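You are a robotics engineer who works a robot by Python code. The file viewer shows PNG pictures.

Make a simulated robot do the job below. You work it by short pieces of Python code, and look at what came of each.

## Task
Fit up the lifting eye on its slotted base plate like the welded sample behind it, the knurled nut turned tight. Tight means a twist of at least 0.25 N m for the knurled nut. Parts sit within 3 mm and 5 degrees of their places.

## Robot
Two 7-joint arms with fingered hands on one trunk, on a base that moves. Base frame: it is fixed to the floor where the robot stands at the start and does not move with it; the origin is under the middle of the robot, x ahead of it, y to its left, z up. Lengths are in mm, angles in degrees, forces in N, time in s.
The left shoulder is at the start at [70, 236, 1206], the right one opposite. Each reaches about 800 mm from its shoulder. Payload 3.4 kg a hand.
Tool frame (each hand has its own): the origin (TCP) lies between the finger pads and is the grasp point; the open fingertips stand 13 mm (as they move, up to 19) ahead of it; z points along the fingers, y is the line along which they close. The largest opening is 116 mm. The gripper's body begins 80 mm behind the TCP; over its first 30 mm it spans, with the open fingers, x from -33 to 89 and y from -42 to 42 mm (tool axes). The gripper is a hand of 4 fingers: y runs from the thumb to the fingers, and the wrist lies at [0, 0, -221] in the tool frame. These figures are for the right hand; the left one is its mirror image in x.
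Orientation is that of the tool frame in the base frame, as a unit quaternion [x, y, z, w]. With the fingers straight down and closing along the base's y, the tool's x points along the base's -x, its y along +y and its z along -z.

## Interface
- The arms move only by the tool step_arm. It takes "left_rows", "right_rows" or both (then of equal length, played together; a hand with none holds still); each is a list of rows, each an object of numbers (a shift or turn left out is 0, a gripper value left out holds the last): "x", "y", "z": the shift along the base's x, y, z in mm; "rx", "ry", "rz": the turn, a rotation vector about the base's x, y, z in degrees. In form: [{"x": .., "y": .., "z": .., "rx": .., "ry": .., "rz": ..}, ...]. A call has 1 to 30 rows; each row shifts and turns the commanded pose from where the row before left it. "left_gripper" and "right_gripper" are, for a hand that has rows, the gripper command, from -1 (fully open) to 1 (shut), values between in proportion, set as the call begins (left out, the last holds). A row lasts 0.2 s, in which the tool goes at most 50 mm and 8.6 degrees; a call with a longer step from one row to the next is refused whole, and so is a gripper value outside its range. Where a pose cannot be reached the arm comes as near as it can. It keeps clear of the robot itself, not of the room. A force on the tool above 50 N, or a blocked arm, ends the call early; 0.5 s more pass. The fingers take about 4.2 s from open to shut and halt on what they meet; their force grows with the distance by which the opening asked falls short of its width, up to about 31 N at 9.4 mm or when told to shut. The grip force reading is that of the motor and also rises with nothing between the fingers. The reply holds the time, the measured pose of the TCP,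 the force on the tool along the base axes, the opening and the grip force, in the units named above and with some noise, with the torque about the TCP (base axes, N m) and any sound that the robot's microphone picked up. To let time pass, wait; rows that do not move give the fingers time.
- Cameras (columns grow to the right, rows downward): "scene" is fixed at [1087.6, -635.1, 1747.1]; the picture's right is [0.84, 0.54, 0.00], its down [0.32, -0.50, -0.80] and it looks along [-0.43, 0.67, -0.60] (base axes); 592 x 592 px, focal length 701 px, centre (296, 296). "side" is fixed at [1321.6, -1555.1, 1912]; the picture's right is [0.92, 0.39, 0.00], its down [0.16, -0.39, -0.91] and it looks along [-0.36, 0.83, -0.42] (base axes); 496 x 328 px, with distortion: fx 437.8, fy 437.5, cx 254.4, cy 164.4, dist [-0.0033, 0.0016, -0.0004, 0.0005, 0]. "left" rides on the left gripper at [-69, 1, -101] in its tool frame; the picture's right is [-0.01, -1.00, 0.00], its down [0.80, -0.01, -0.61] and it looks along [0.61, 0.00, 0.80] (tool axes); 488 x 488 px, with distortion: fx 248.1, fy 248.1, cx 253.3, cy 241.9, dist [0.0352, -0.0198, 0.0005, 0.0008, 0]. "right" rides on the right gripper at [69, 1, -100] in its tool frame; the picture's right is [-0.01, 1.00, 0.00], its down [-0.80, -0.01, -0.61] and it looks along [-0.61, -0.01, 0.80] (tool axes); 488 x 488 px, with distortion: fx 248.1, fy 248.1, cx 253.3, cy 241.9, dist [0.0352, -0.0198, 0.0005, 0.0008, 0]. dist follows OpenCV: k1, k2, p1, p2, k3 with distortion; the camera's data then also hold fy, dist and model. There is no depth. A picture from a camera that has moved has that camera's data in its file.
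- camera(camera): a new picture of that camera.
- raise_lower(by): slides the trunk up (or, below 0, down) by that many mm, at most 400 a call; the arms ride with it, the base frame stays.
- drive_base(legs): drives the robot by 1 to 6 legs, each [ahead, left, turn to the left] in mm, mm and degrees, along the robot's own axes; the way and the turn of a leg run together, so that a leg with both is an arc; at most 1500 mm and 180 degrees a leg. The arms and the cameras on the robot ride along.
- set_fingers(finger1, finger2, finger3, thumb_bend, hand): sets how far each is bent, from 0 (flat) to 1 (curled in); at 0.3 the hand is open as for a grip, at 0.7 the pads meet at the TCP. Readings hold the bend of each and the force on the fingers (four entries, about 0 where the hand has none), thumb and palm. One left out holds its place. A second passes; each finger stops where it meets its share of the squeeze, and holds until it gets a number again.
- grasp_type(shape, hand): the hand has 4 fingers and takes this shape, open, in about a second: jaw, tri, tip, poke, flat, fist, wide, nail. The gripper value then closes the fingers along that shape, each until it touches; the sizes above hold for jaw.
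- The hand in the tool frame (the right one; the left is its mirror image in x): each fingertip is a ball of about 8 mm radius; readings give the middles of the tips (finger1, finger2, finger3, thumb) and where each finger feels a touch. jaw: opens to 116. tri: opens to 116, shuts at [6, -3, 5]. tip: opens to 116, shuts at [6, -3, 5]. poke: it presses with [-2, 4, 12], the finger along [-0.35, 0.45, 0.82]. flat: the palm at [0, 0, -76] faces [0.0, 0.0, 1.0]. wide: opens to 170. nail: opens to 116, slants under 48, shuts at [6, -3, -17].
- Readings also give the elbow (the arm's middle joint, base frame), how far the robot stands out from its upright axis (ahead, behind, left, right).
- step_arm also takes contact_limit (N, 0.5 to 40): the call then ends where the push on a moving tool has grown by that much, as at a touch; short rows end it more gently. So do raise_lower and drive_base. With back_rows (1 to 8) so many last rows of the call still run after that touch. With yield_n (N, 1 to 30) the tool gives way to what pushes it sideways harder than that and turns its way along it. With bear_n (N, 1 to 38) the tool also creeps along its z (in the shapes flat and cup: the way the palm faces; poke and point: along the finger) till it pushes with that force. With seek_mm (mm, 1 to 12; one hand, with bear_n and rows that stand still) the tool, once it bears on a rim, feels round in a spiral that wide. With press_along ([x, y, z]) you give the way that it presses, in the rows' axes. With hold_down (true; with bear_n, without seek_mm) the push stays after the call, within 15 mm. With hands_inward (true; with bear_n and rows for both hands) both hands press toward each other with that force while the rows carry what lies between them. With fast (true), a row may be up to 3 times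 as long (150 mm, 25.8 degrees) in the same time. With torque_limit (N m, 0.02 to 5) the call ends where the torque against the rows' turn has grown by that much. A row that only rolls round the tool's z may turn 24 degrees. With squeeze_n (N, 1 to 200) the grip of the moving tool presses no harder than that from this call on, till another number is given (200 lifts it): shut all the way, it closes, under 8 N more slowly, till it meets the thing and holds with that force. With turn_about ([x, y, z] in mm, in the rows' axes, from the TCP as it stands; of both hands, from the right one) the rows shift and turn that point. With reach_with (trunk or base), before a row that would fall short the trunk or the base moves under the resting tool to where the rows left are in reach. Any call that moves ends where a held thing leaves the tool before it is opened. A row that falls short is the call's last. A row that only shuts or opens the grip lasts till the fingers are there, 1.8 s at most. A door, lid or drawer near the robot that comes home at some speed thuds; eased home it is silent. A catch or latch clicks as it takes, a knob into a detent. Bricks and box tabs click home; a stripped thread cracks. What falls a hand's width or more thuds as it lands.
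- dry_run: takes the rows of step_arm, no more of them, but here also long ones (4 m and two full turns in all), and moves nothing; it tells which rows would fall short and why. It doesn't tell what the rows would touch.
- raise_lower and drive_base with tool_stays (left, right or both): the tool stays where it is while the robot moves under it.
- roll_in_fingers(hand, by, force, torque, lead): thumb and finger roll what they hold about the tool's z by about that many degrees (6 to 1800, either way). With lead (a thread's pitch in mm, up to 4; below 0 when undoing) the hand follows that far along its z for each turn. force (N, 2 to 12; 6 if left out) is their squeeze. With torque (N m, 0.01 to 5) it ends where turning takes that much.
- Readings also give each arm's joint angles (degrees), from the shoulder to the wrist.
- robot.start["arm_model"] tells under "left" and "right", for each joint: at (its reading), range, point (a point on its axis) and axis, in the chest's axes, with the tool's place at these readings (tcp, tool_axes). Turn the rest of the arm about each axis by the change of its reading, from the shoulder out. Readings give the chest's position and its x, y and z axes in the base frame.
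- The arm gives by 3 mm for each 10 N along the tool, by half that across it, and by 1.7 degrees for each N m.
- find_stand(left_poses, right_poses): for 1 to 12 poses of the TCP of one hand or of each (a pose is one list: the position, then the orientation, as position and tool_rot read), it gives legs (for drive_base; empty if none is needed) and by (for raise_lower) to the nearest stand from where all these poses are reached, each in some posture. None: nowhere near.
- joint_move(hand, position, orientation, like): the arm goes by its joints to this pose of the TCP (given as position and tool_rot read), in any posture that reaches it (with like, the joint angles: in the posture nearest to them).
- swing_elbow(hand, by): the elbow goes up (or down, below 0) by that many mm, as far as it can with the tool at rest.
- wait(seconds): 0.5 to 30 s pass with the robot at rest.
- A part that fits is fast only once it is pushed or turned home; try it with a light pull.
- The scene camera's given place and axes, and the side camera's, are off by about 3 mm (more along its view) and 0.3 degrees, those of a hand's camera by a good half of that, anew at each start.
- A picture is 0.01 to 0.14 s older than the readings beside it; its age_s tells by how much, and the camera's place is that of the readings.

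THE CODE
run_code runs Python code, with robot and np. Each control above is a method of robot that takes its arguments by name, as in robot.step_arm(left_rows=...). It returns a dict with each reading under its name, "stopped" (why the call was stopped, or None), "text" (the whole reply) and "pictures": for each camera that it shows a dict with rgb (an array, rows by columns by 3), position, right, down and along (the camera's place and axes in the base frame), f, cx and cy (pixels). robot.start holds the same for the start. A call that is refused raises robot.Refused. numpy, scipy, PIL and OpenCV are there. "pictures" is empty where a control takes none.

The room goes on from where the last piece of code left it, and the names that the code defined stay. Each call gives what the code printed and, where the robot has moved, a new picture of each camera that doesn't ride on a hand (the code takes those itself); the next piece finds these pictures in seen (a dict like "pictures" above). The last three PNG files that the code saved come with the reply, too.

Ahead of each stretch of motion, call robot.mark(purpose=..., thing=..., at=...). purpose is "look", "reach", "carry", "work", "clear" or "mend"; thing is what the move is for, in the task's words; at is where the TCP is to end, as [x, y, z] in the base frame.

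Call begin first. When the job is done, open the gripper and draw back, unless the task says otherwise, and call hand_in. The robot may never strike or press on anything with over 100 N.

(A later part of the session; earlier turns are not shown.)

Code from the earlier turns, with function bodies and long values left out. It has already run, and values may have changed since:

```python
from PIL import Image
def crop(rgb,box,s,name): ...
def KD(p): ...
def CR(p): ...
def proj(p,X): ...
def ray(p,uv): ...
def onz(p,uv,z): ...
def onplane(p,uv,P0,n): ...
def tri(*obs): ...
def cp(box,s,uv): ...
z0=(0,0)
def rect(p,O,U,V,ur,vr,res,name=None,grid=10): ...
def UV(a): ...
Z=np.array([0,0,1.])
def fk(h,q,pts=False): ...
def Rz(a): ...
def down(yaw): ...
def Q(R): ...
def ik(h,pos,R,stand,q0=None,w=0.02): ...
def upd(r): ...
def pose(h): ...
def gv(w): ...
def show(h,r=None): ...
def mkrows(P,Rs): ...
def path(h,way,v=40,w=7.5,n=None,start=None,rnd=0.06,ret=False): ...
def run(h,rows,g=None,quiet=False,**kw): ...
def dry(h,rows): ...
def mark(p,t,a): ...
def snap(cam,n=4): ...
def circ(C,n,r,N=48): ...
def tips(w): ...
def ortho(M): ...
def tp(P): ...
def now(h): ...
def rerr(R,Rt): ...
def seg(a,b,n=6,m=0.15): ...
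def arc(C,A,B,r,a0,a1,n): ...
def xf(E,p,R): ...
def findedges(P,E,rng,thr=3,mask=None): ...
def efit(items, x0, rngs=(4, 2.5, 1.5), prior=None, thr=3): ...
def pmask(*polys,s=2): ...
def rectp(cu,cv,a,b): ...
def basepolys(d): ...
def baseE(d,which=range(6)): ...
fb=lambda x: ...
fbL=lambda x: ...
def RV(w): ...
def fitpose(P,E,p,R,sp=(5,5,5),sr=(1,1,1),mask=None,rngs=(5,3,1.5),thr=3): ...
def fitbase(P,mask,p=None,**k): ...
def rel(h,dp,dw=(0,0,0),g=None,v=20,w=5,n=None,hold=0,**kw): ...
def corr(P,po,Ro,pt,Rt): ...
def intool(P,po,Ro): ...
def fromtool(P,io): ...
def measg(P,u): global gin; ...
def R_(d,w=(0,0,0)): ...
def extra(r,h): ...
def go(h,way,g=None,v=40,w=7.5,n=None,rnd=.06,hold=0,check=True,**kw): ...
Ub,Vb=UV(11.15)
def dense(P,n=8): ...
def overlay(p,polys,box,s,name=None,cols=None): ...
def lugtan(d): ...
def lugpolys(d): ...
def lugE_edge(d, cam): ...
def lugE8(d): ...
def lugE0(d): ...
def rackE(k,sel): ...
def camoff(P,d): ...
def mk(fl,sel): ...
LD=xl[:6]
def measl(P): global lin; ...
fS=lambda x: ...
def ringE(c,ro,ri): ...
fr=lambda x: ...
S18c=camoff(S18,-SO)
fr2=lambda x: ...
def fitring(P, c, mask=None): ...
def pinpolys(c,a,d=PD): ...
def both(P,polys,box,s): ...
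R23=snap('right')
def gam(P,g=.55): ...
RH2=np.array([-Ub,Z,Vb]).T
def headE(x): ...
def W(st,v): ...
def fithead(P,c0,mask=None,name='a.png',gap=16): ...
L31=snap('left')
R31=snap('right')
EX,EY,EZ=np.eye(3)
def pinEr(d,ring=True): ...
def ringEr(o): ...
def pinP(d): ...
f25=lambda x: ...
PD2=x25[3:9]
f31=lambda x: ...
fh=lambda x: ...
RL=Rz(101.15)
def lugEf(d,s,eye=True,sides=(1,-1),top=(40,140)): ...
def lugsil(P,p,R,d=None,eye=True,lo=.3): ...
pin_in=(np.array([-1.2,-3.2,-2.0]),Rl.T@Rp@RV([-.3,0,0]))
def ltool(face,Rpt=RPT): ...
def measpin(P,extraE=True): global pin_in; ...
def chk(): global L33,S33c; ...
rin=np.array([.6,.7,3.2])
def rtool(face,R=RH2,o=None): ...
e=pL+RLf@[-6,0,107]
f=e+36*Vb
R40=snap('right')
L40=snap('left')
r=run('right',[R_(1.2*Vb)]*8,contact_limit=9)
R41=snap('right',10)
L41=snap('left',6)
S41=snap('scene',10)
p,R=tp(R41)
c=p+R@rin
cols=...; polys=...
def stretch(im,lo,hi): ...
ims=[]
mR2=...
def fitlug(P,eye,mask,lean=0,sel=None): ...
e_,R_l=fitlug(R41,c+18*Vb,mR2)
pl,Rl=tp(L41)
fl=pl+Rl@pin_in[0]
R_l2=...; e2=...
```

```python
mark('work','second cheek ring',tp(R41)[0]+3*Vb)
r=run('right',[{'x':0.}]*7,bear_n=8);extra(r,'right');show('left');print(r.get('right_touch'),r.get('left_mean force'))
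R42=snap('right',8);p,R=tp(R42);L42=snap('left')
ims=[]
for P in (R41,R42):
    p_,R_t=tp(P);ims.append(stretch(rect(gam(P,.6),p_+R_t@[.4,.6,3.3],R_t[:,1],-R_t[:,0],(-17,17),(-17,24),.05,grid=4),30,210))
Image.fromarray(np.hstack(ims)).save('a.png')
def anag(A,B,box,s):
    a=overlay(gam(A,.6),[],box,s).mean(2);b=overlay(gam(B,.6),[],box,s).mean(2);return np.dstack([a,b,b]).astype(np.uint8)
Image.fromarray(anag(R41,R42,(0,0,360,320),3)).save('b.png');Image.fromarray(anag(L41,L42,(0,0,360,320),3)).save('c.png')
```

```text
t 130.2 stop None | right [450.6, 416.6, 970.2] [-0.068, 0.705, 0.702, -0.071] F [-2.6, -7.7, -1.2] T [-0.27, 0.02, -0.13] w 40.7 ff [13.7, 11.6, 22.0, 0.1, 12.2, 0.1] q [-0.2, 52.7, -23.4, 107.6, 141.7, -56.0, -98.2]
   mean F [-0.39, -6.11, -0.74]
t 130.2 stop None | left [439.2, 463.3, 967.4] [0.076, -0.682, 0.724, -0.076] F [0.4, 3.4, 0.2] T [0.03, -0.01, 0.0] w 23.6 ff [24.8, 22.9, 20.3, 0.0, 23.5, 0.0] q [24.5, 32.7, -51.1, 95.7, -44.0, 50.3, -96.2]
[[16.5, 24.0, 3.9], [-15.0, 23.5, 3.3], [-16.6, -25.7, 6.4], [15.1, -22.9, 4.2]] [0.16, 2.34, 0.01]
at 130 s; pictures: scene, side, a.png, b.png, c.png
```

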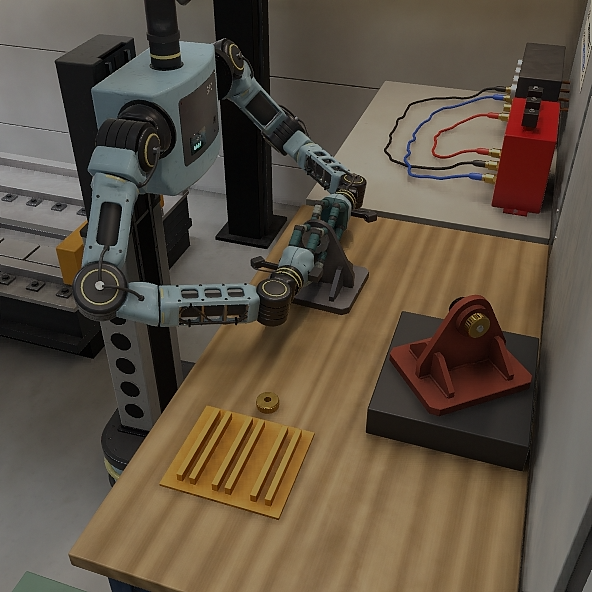

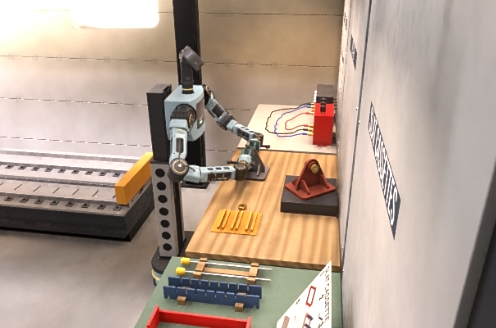

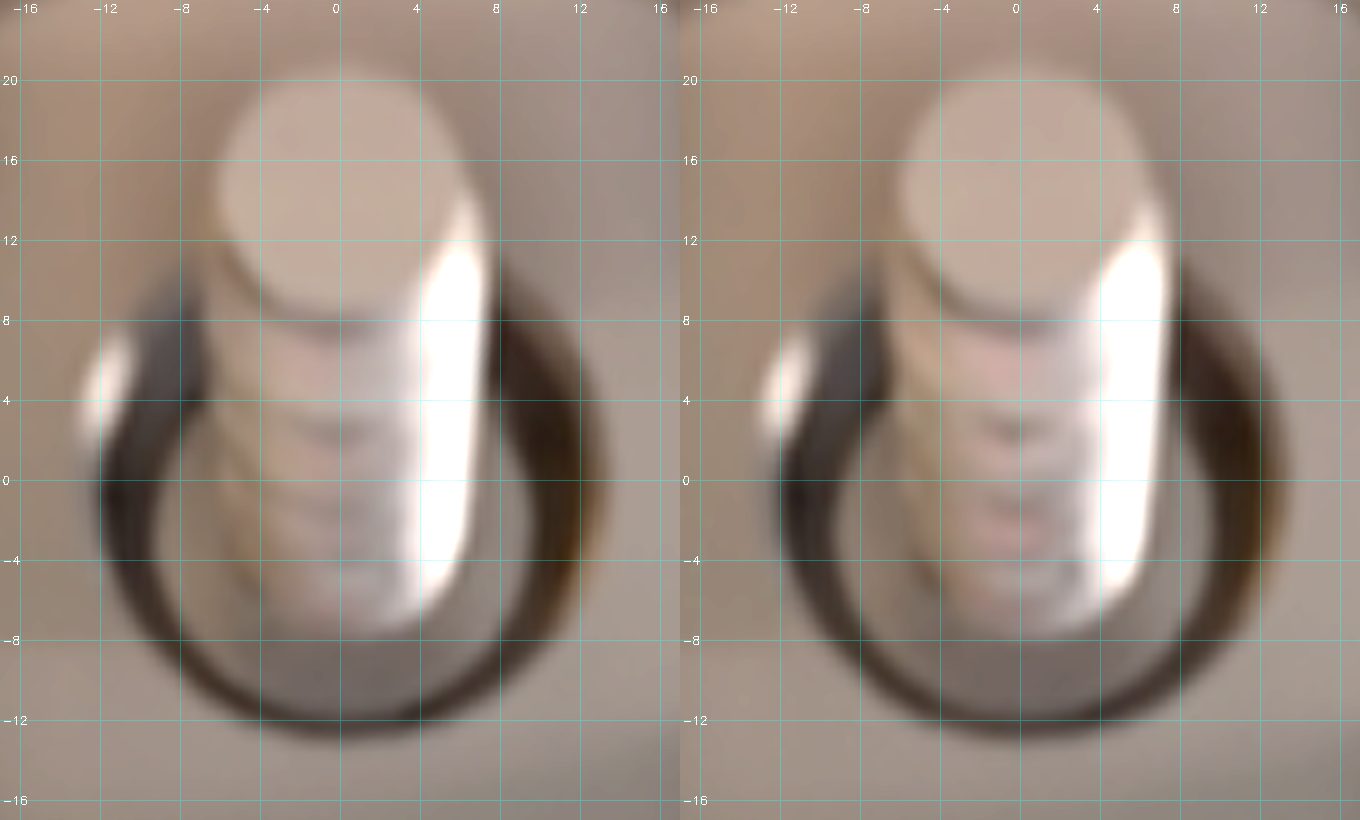

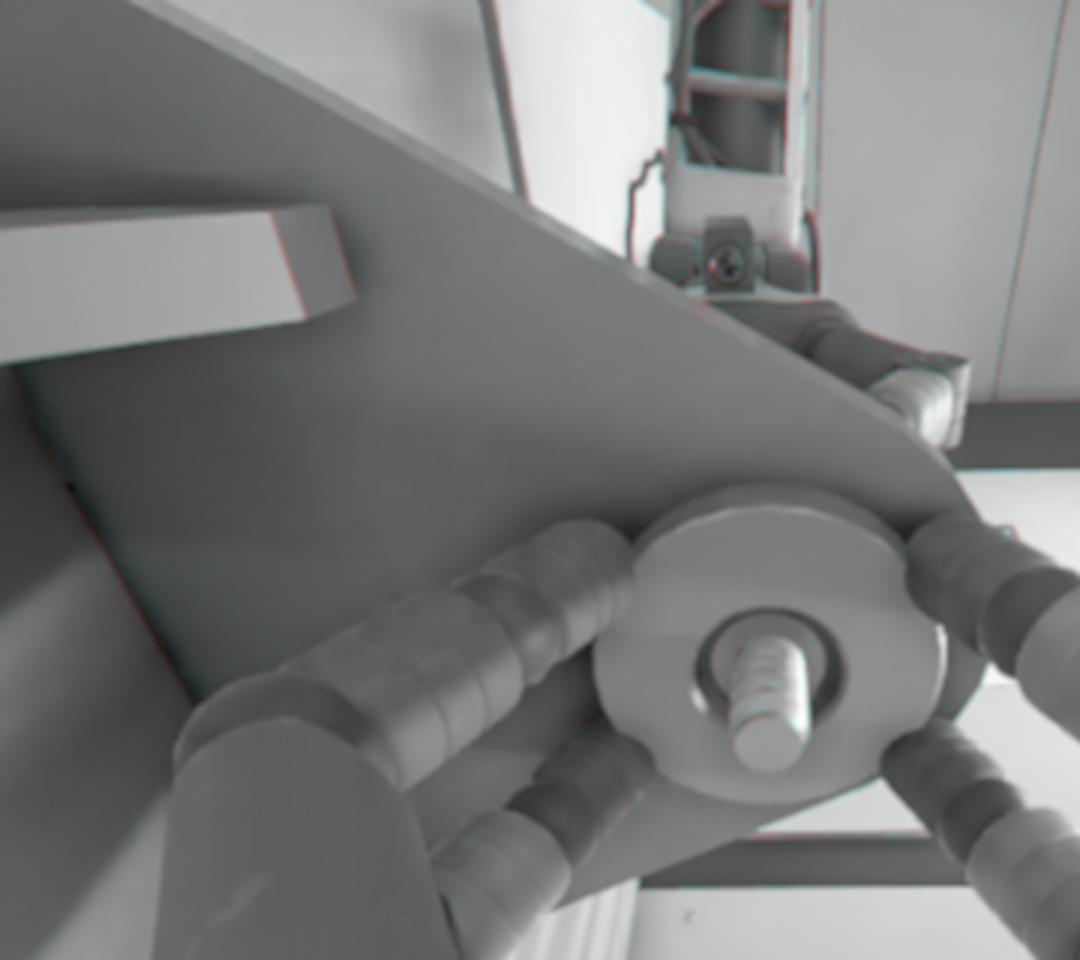

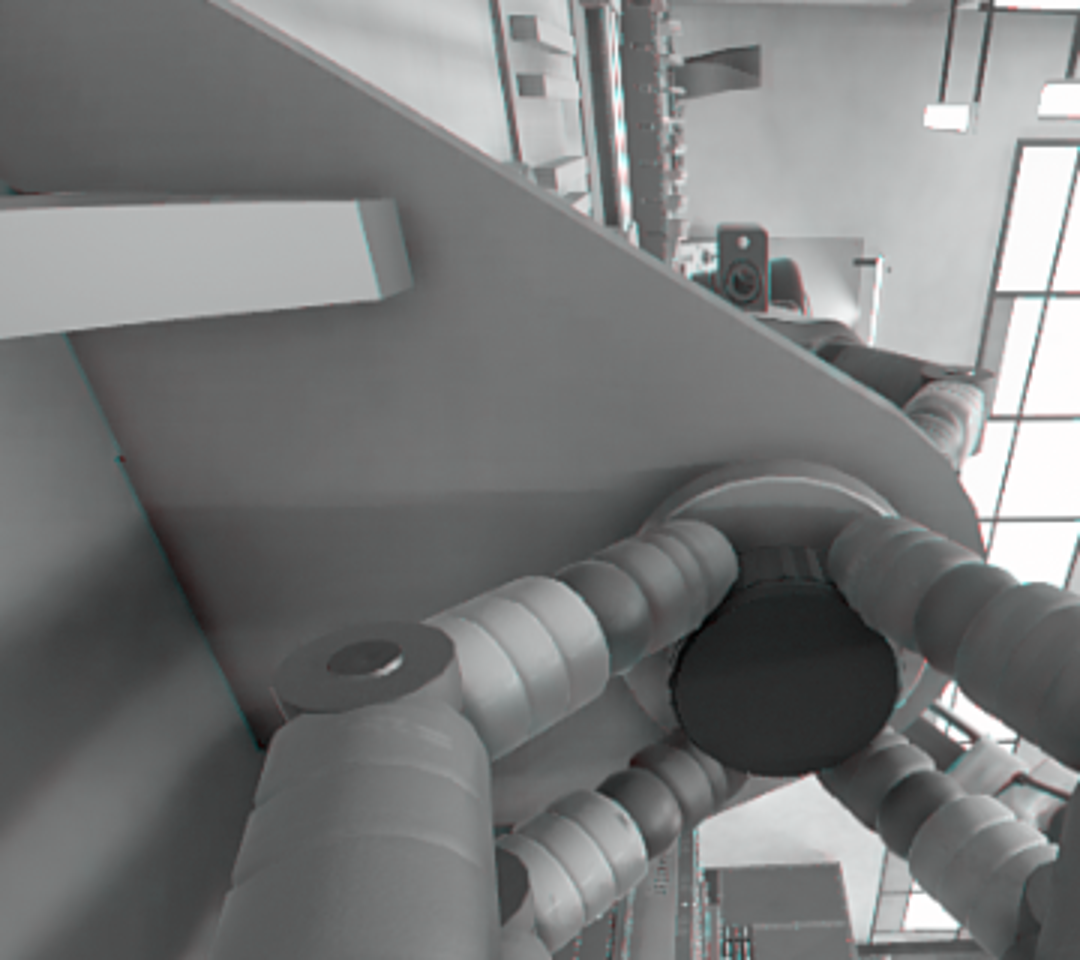

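```python
r=upd(robot.step_arm(left_rows=[R_(-1*Vb)]*3+[{'x':0.}]*3,right_rows=[R_(-1.5*Vb)]*3+[{'x':0.}]*3));show('right');show('left');print(r.get('right_touch'),r.get('left_mean force'),r.get('right_mean force'))
R43=snap('right',8);L43=snap('left')
def cmp(*Ps):
    ims=[]
    for P in Ps:
        p_,R_t=tp(P);ims.append(stretch(rect(gam(P,.6),p_+R_t@[.4,.6,3.3],R_t[:,1],-R_t[:,0],(-17,17),(-17,24),.05,grid=4),30,210))
    Image.fromarray(np.hstack(ims)).save('a.png')
cmp(R42,R43);Image.fromarray(anag(R42,R43,(0,0,360,320),3)).save('b.png')
```

```text
t 132.0 stop None | right [450.6, 414.5, 969.2] [-0.068, 0.704, 0.704, -0.071] F [-1.2, -2.5, -1.3] T [-0.02, 0.02, -0.03] w 40.7 ff [13.3, 12.5, 15.7, 0.0, 12.3, 0.1] q [-0.7, 52.7, -22.9, 107.3, 142.1, -56.7, -98.7]
t 132.0 stop None | left [439.4, 461.2, 965.8] [0.076, -0.682, 0.724, -0.076] F [-0.4, 3.9, 0.4] T [0.07, -0.03, -0.02] w 23.7 ff [26.7, 23.9, 20.9, 0.0, 24.1, 0.0] q [24.7, 32.4, -51.4, 95.7, -44.3, 50.0, -96.0]
[[16.6, 23.8, 4.5], [-15.2, 24.5, 5.1], [-16.8, -23.0, 5.7], [15.0, -23.1, 4.6]] [-0.2, 4.06, -0.19] [-1.12, -2.91, -1.15]
at 132 s; pictures: scene, side, a.png, b.png
```

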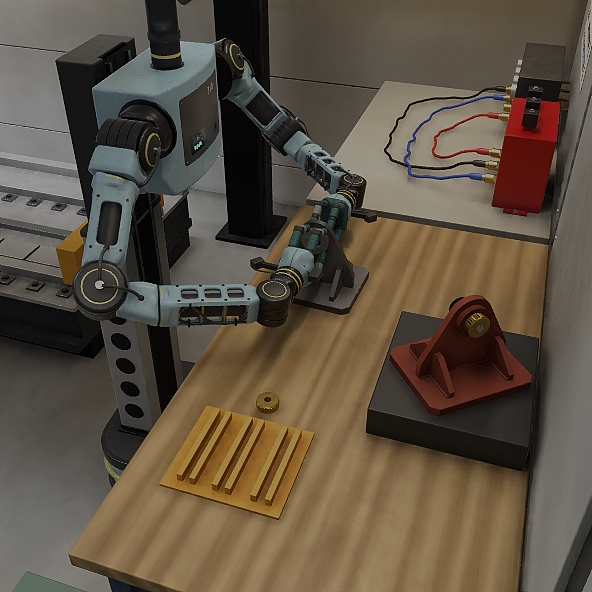

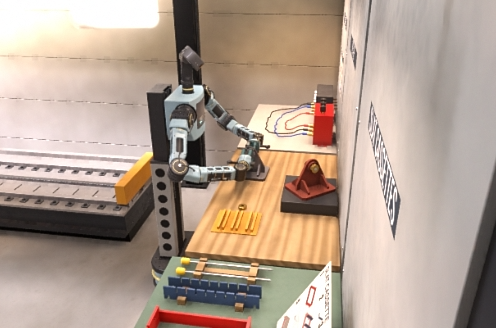

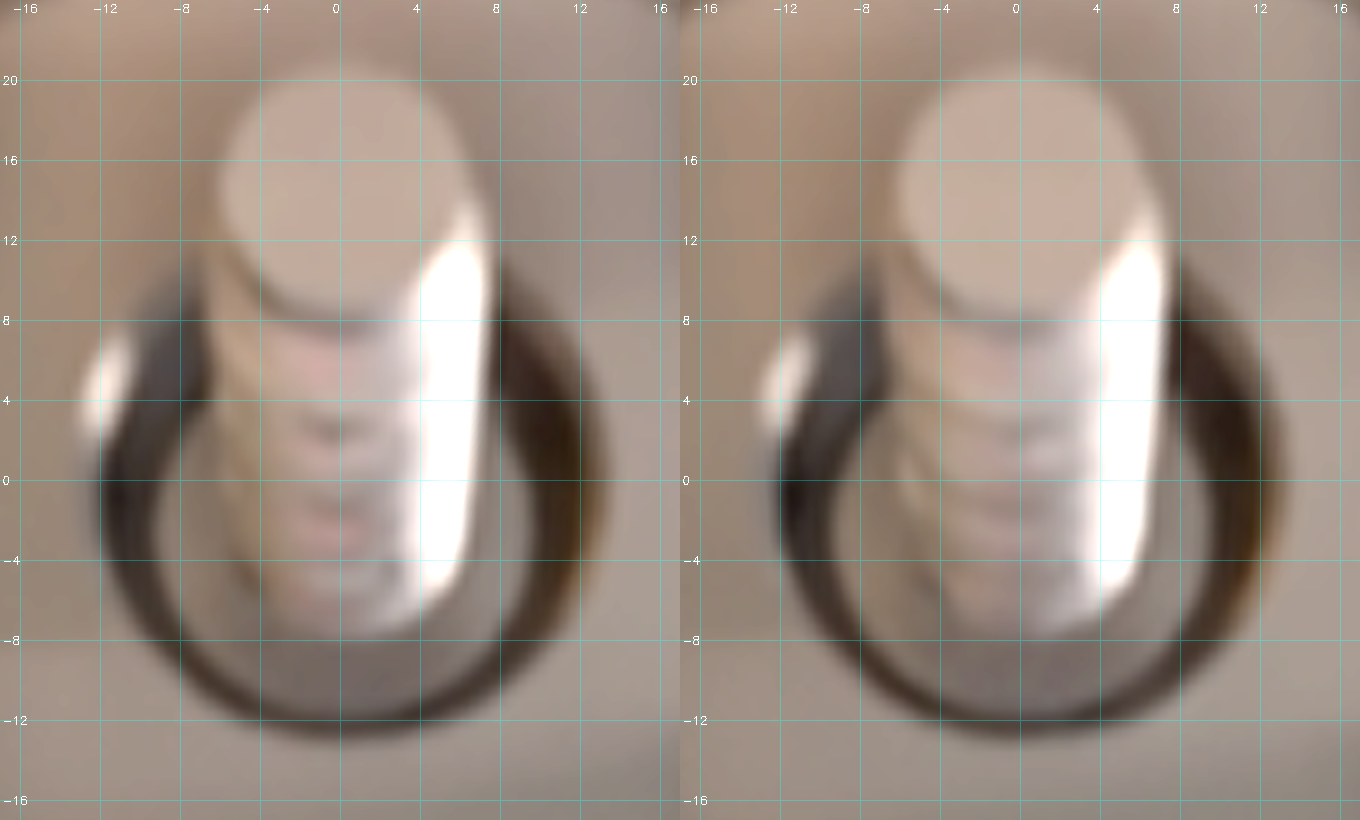

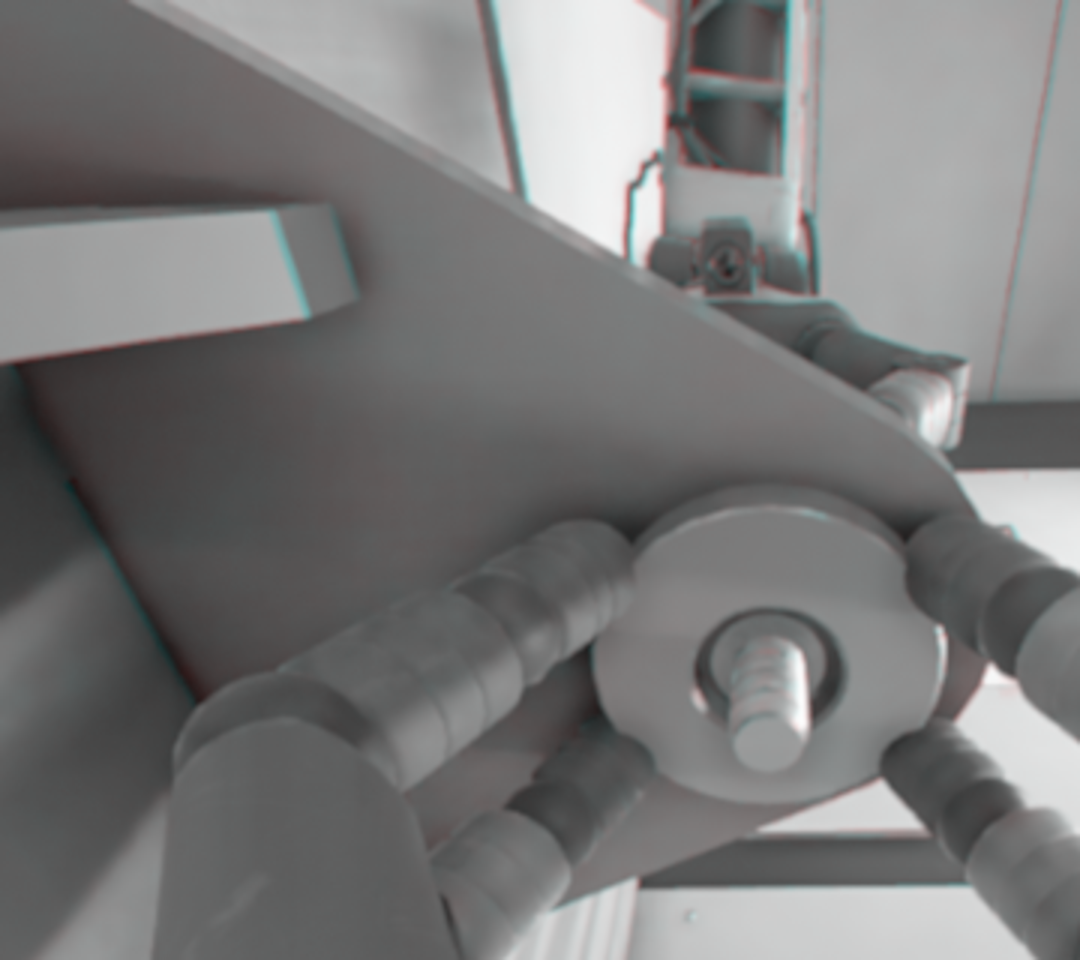

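```python
mark('clear','second cheek ring',tp(R43)[0]-50*Vb)
r=run('right',[{'x':0.}],g=gv(54));show('left');print(r.get('right_touch'))
R44=snap('right',8);cmp(R43,R44);Image.fromarray(np.hstack([overlay(gam(P,.7),[],(180,140,335,290),4) for P in (R43,R44)])).save('b.png')
```

```text
t 133.5 stop None | right [452.3, 414.8, 973.3] [-0.068, 0.702, 0.705, -0.072] F [0.8, -0.9, 5.5] T [0.06, 0.04, 0.0] w 50.3 ff [3.7, 3.4, 1.2, 0.0, 1.1, 0.1] q [-0.6, 52.7, -22.8, 107.4, 142.2, -56.7, -98.6]
t 133.5 stop None | left [439.4, 460.8, 965.7] [0.076, -0.682, 0.724, -0.076] F [0.3, 3.3, -0.6] T [0.06, 0.05, 0.01] w 23.7 ff [26.6, 23.2, 20.9, 0.0, 23.9, 0.1] q [24.7, 32.4, -51.4, 95.7, -44.3, 50.0, -96.0]
[[14.4, 37.3, 12.6], [-14.5, 36.3, 12.5], [-18.0, -28.9, 7.9], [15.1, -25.6, 4.3]]
at 133 s; pictures: scene, side, a.png, b.png
```

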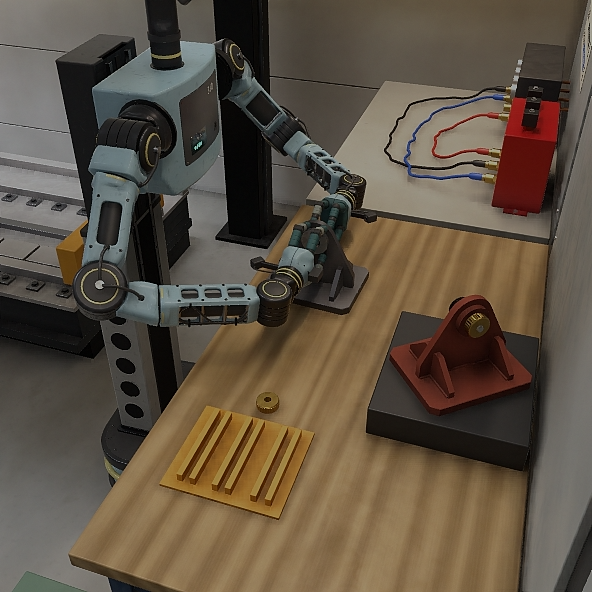

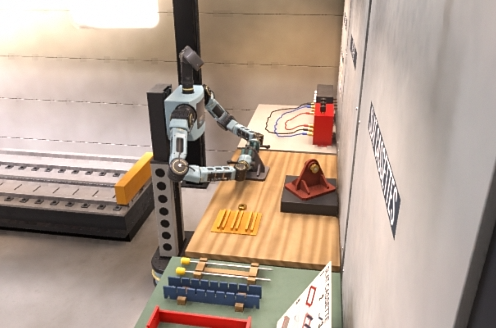

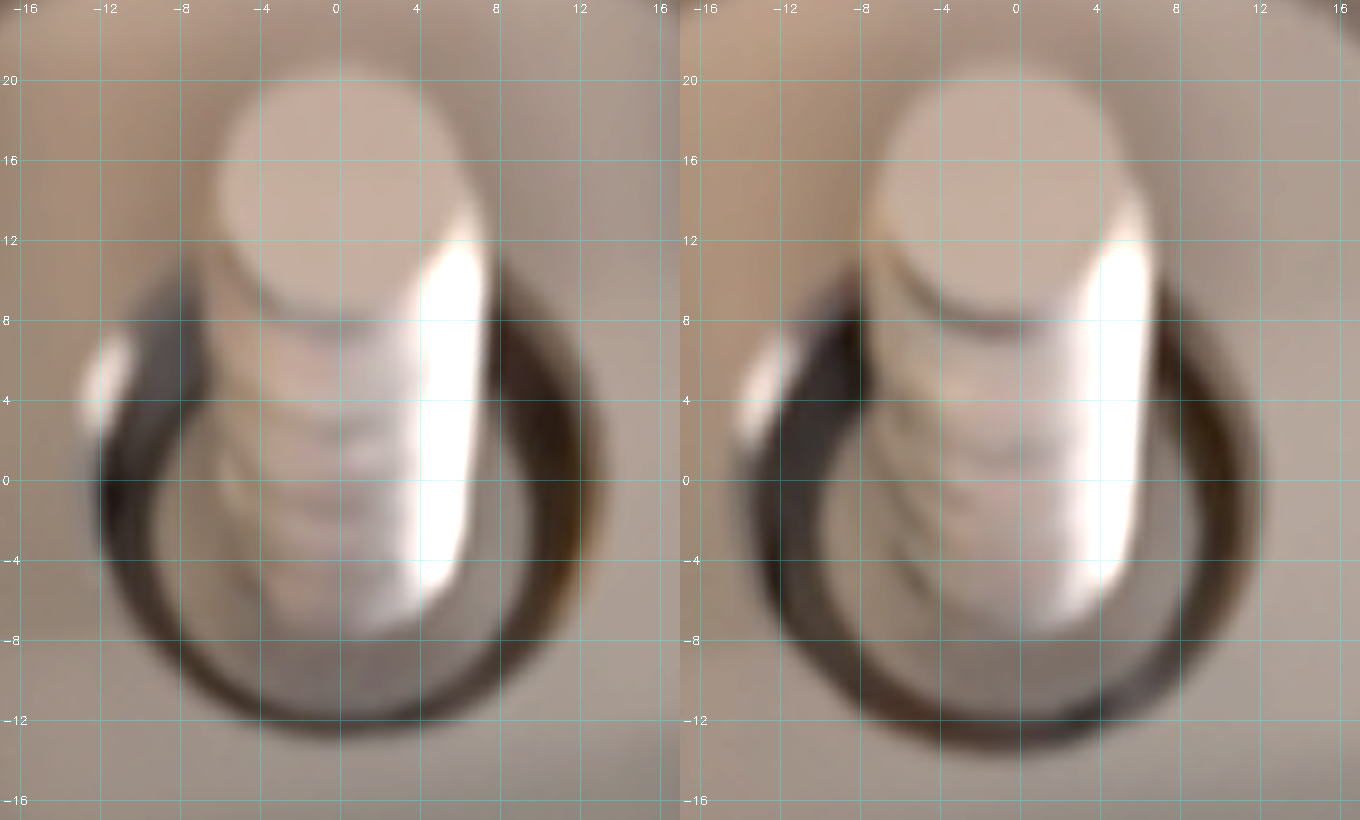

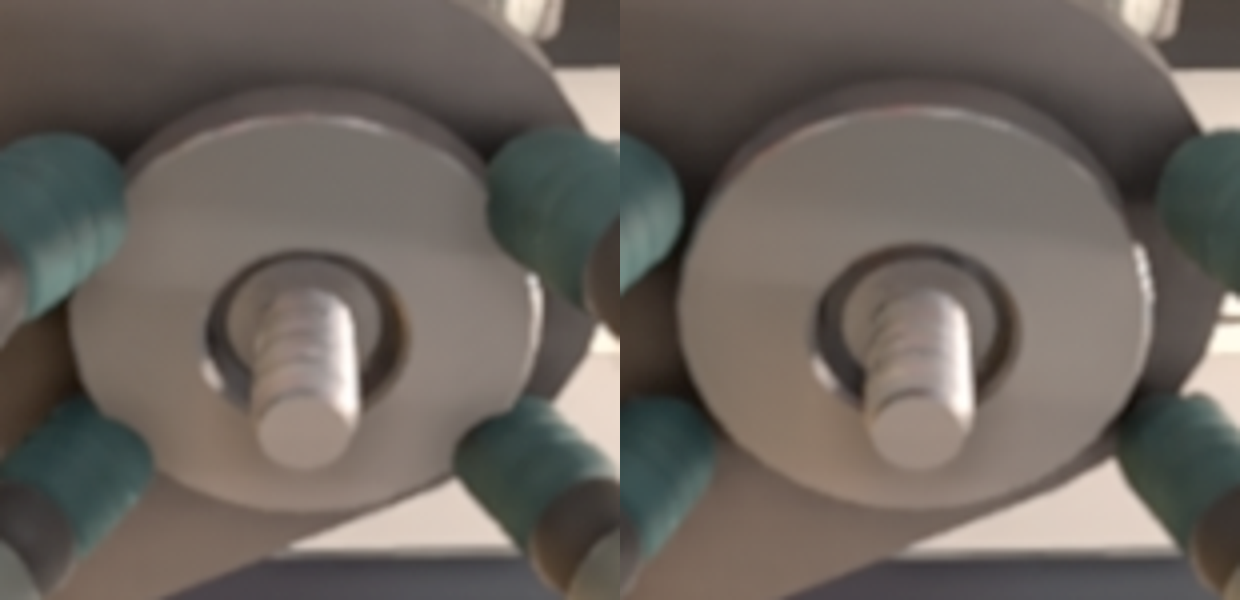

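```python
r=run('right',[{'x':0.}],g=gv(66));show('left');print(r.get('right_touch'))
R45=snap('right',8);cmp(R44,R45);Image.fromarray(np.hstack([overlay(gam(P,.7),[],(170,140,345,290),4) for P in (R44,R45)])).save('b.png')
```

```text
t 135.4 stop None | right [452.3, 414.8, 973.6] [-0.068, 0.702, 0.705, -0.072] F [-0.9, -0.6, -0.6] T [-0.03, -0.01, 0.05] w 67.4 ff [0.0, 0.1, 0.0, 0.0, 0.7, 0.1] q [-0.6, 52.8, -22.8, 107.4, 142.2, -56.7, -98.5]
t 135.4 stop None | left [440.0, 460.2, 966.3] [0.076, -0.682, 0.724, -0.075] F [-0.6, 3.2, -0.5] T [0.02, 0.0, 0.04] w 23.7 ff [26.3, 23.0, 20.9, 0.0, 24.0, 0.1] q [24.7, 32.4, -51.5, 95.7, -44.3, 50.0, -96.0]
[None, None, None, [16.6, -47.0, 12.7]]
at 135 s; pictures: scene, side, a.png, b.png
```

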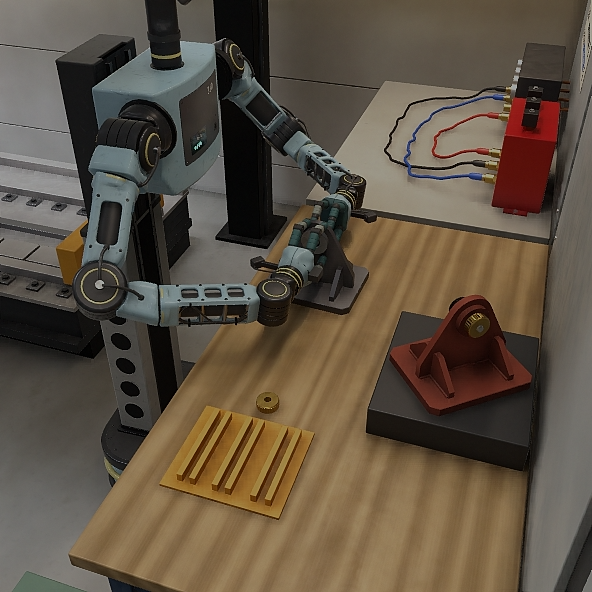

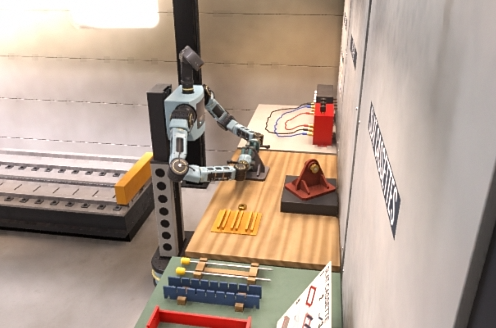

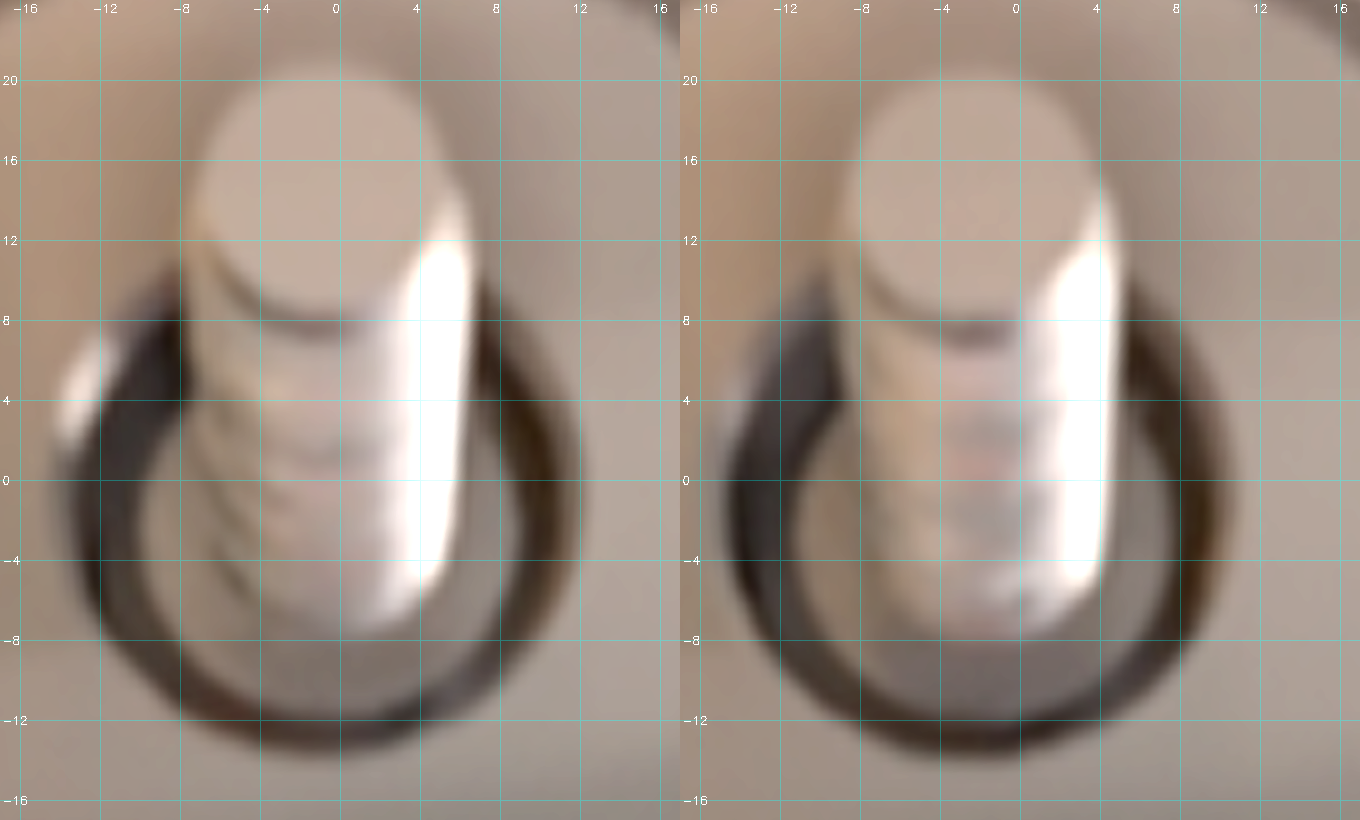

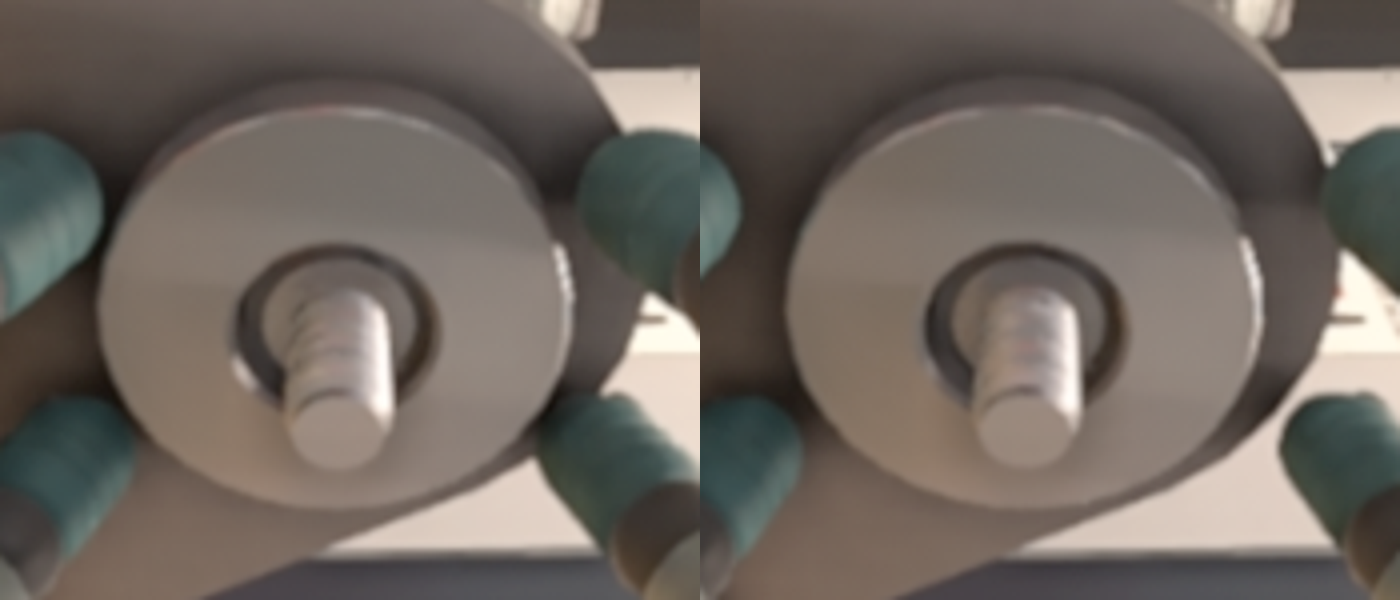

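```python
r=rel('right',-48*Vb,v=16)
R46=snap('right',8);crop(gam(R46,.7)['rgb'],(0,0,488,488),2,'b.png')
NUT=np.array([568.6,73.9,866.])
mark('reach','knurled nut',NUT+2*Z)
p,R=now('right')
r=go('right',[(p-130*Vb+15*Ub-5*Z,RV(-42*Ub)@R),(NUT+62*Z,down(11.15)),(NUT+32*Z,down(11.15))],gv(37),rnd=.06);show('left')
R47=snap('right',6);crop(R47['rgb'],(130,90,380,290),4,'a.png')
S47=snap('scene',8);crop(gam(S47,.6)['rgb'],(290,210,346,266),14,'c.png')
```

```text
t 137.1 stop None | right [460.9, 367.7, 969.4] [-0.068, 0.702, 0.705, -0.072] F [0.9, -0.2, -0.6] T [0.02, -0.04, 0.03] w 66.1 ff [0.0, 0.1, 0.1, 0.1, 0.0, 0.0] q [-7.0, 54.4, -13.6, 104.3, 144.4, -64.8, -100.0]
t 140.8 stop None | right [567.5, 74.0, 899.7] [-0.101, 0.995, -0.001, 0.001] F [-0.2, 0.7, -0.4] T [0.04, -0.01, -0.02] w 36.9 ff [0.0, 0.1, 0.0, 0.0, 0.0, 0.0] q [-36.8, 95.6, 19.5, 101.7, 90.7, -71.8, -70.1]
   eff [568.3   73.67 899.67] err [-0.3  -0.23  1.67] [-0.11 -0.16  0.48]
t 140.8 stop None | left [440.2, 459.8, 966.4] [0.076, -0.682, 0.724, -0.075] F [-0.3, 1.7, 0.0] T [0.05, 0.05, -0.01] w 23.5 ff [23.7, 22.9, 21.3, 0.1, 25.6, 0.1] q [24.7, 32.4, -51.5, 95.7, -44.3, 49.9, -96.0]
at 141 s; pictures: scene, side, b.png, a.png, c.png
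```

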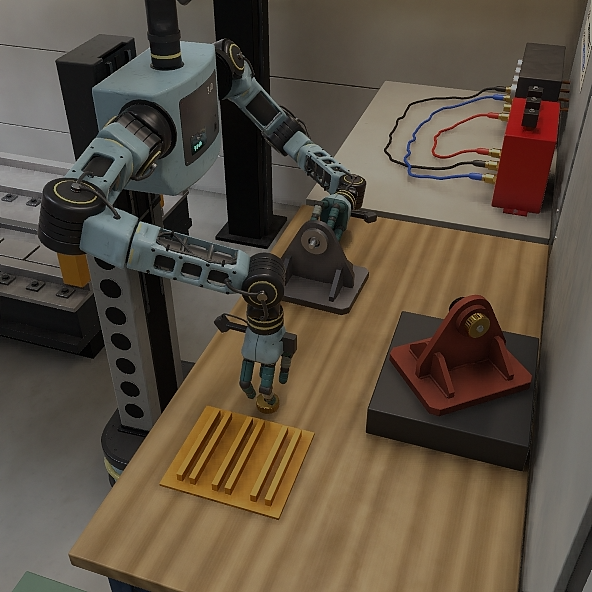

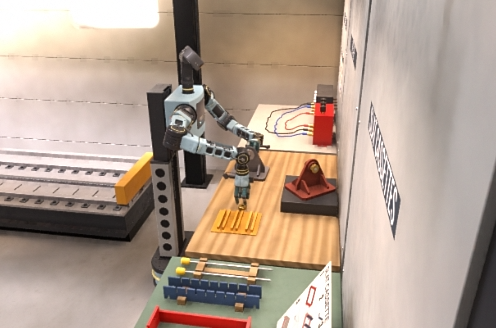

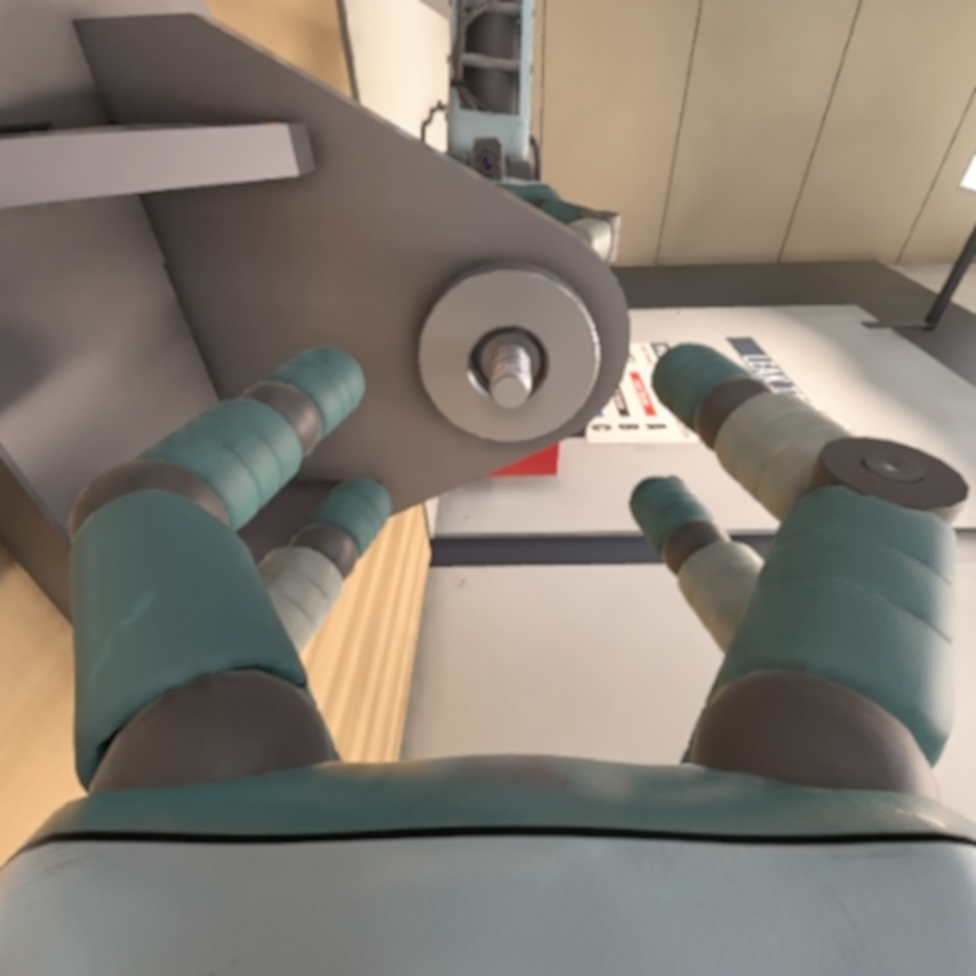

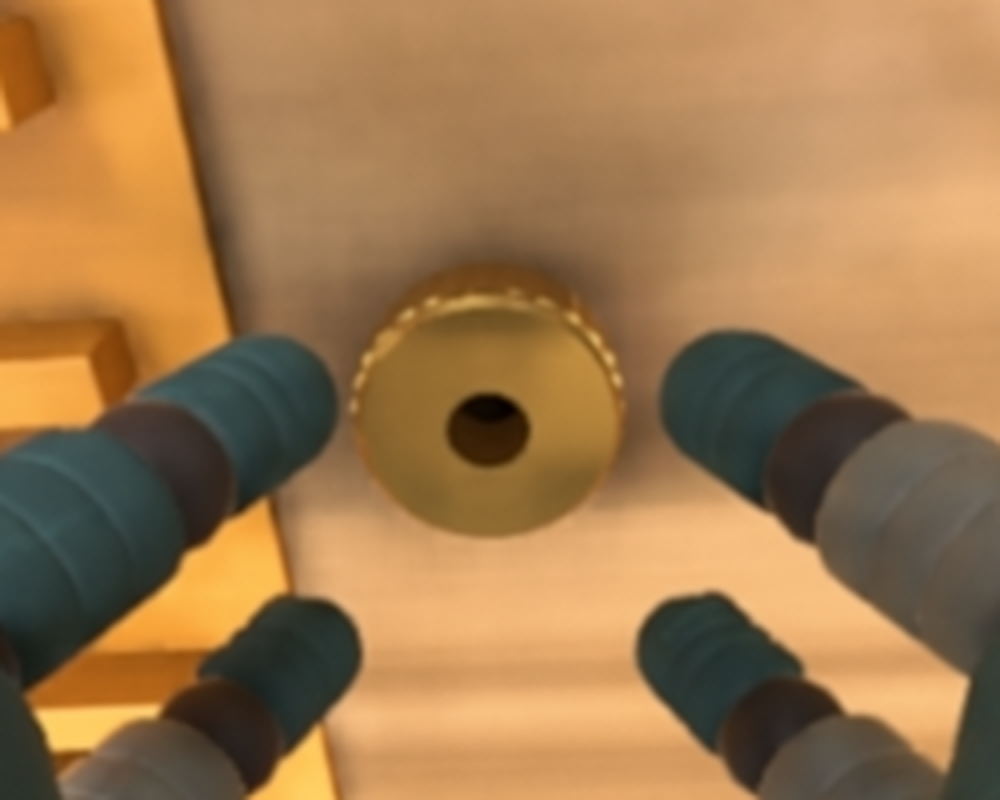

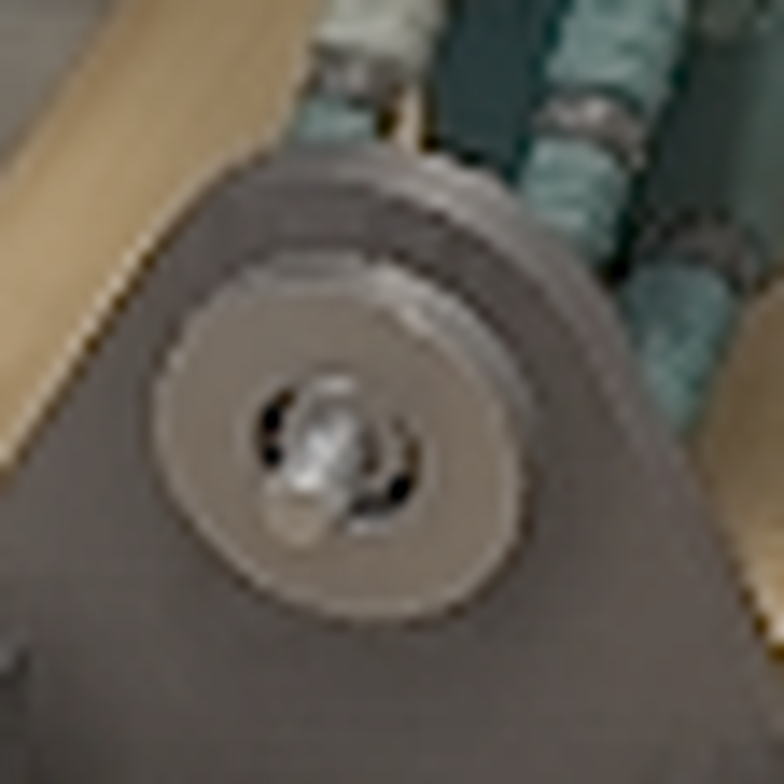

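```python
p,R=tp(R47);A,B,C=R.T
def nutE(c,A,B,C,ro,ri,h,rb): return np.vstack([arc(c,A,B,ro,100,260,20),arc(c,A,B,ri,0,340,18),arc(c+h*C,A,B,rb,-40,40,8)])
fn=lambda x:nutE(x[:3],-Ub,Vb,-Z,x[3],x[4],x[5],x[3]+.3)
xn=efit([(R47,fn,None)],[568.6,73.9,866,20,6.2,14],prior=lambda x:[(x[2]-x[5]-852.3)*1])
print('in tool',R.T@(xn[:3]-p))
overlay(R47,[circ(xn[:3],Z,xn[3]),circ(xn[:3],Z,xn[4]),circ(xn[:3]-xn[5]*Z,Z,xn[3]+.3)],(190,130,320,250),6,'a.png')
Image.fromarray(both(gam(S18c,.7),[circ(xn[:3],Z,xn[3]),circ(xn[:3],Z,xn[4]),circ(xn[:3]-xn[5]*Z,Z,xn[3]+.3)],(248,384,288,420),14)).save('b.png')
# pin + ring from R46
Rp0=np.array([-Ub,-Z,-Vb]).T;pr,Rr=tp(R46)
f46=lambda x:xf(np.vstack([pinEr(PD2)[16:],arc([x[5],x[6],x[7]],EX,EY,28.7,40,320,30),arc([x[5],x[6],x[7]],EX,EY,13,-120,120,14)]),f+Rp0@x[:3],Rp0@RV([x[3],x[4],0]))
tip=onplane(R46,cp(z0,2,(509,391)),f-65.2*Vb,Vb);f=tip+65.2*Vb
x46=efit([(R46,f46,None)],np.r_[np.zeros(5),0,.6,46],rngs=(3,2,1.2),thr=1.5,prior=lambda x:[x[4]*.4,x[5]*.6])
pp=f+Rp0@x46[:3];Rp=Rp0@RV([x46[3],x46[4],0]);TIP=pp+65.2*Rp[:,2];print('tip',TIP,'in tool',Rr.T@(TIP-pr),'axis',np.array([Ub,Z])@Rp[:,2]*57.3)
overlay(gam(R46,.7),[q@Rp.T+pp for q in pinP(PD2)[:3]+[circ(x46[5:8],EZ,28.7),circ(x46[5:8],EZ,13)]],(195,120,315,230),8,'c.png')
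rows=[R_(-31*Z),R_(16*Z)]+path('right',[(NUT+85*Z+130*Vb-25*Ub,RV(42*Ub)@down(11.15)),(TIP-35*Vb,RH2)],start=(NUT+18*Z,R),w=7.2,rnd=.1)
print(robot.dry_run(right_rows=rows+[R_(18*Vb)]*2+[R_(0*Vb,30*Vb)]*8)['text'])
```

```text
fit [566.72  71.84 869.35  18.63   5.95  17.05] sd [0.26 0.07 0.58 0.16 0.06 0.5 ] rms 0.34 [46]
in tool [ 1.98 -1.41 30.31]
fit [ 2.56 -0.77  2.56 -0.39 -1.02 -0.28  0.4  47.32] sd [0.34 0.31 0.69 0.32 0.41 0.32 0.11 0.81] rms 0.28 [70]
tip [453.11 397.15 969.02] in tool [ 2.82  0.48 31.48] axis [ 1.02 -0.39]
every row is in reach
right fingertips at the last pose, as now bent (base frame): [[439.0, 400.0, 940.0], [420.0, 397.0, 973.0], [465.0, 407.0, 999.0], [483.0, 409.0, 966.0]]
at 141 s; pictures: scene, side, a.png, b.png, c.png
```

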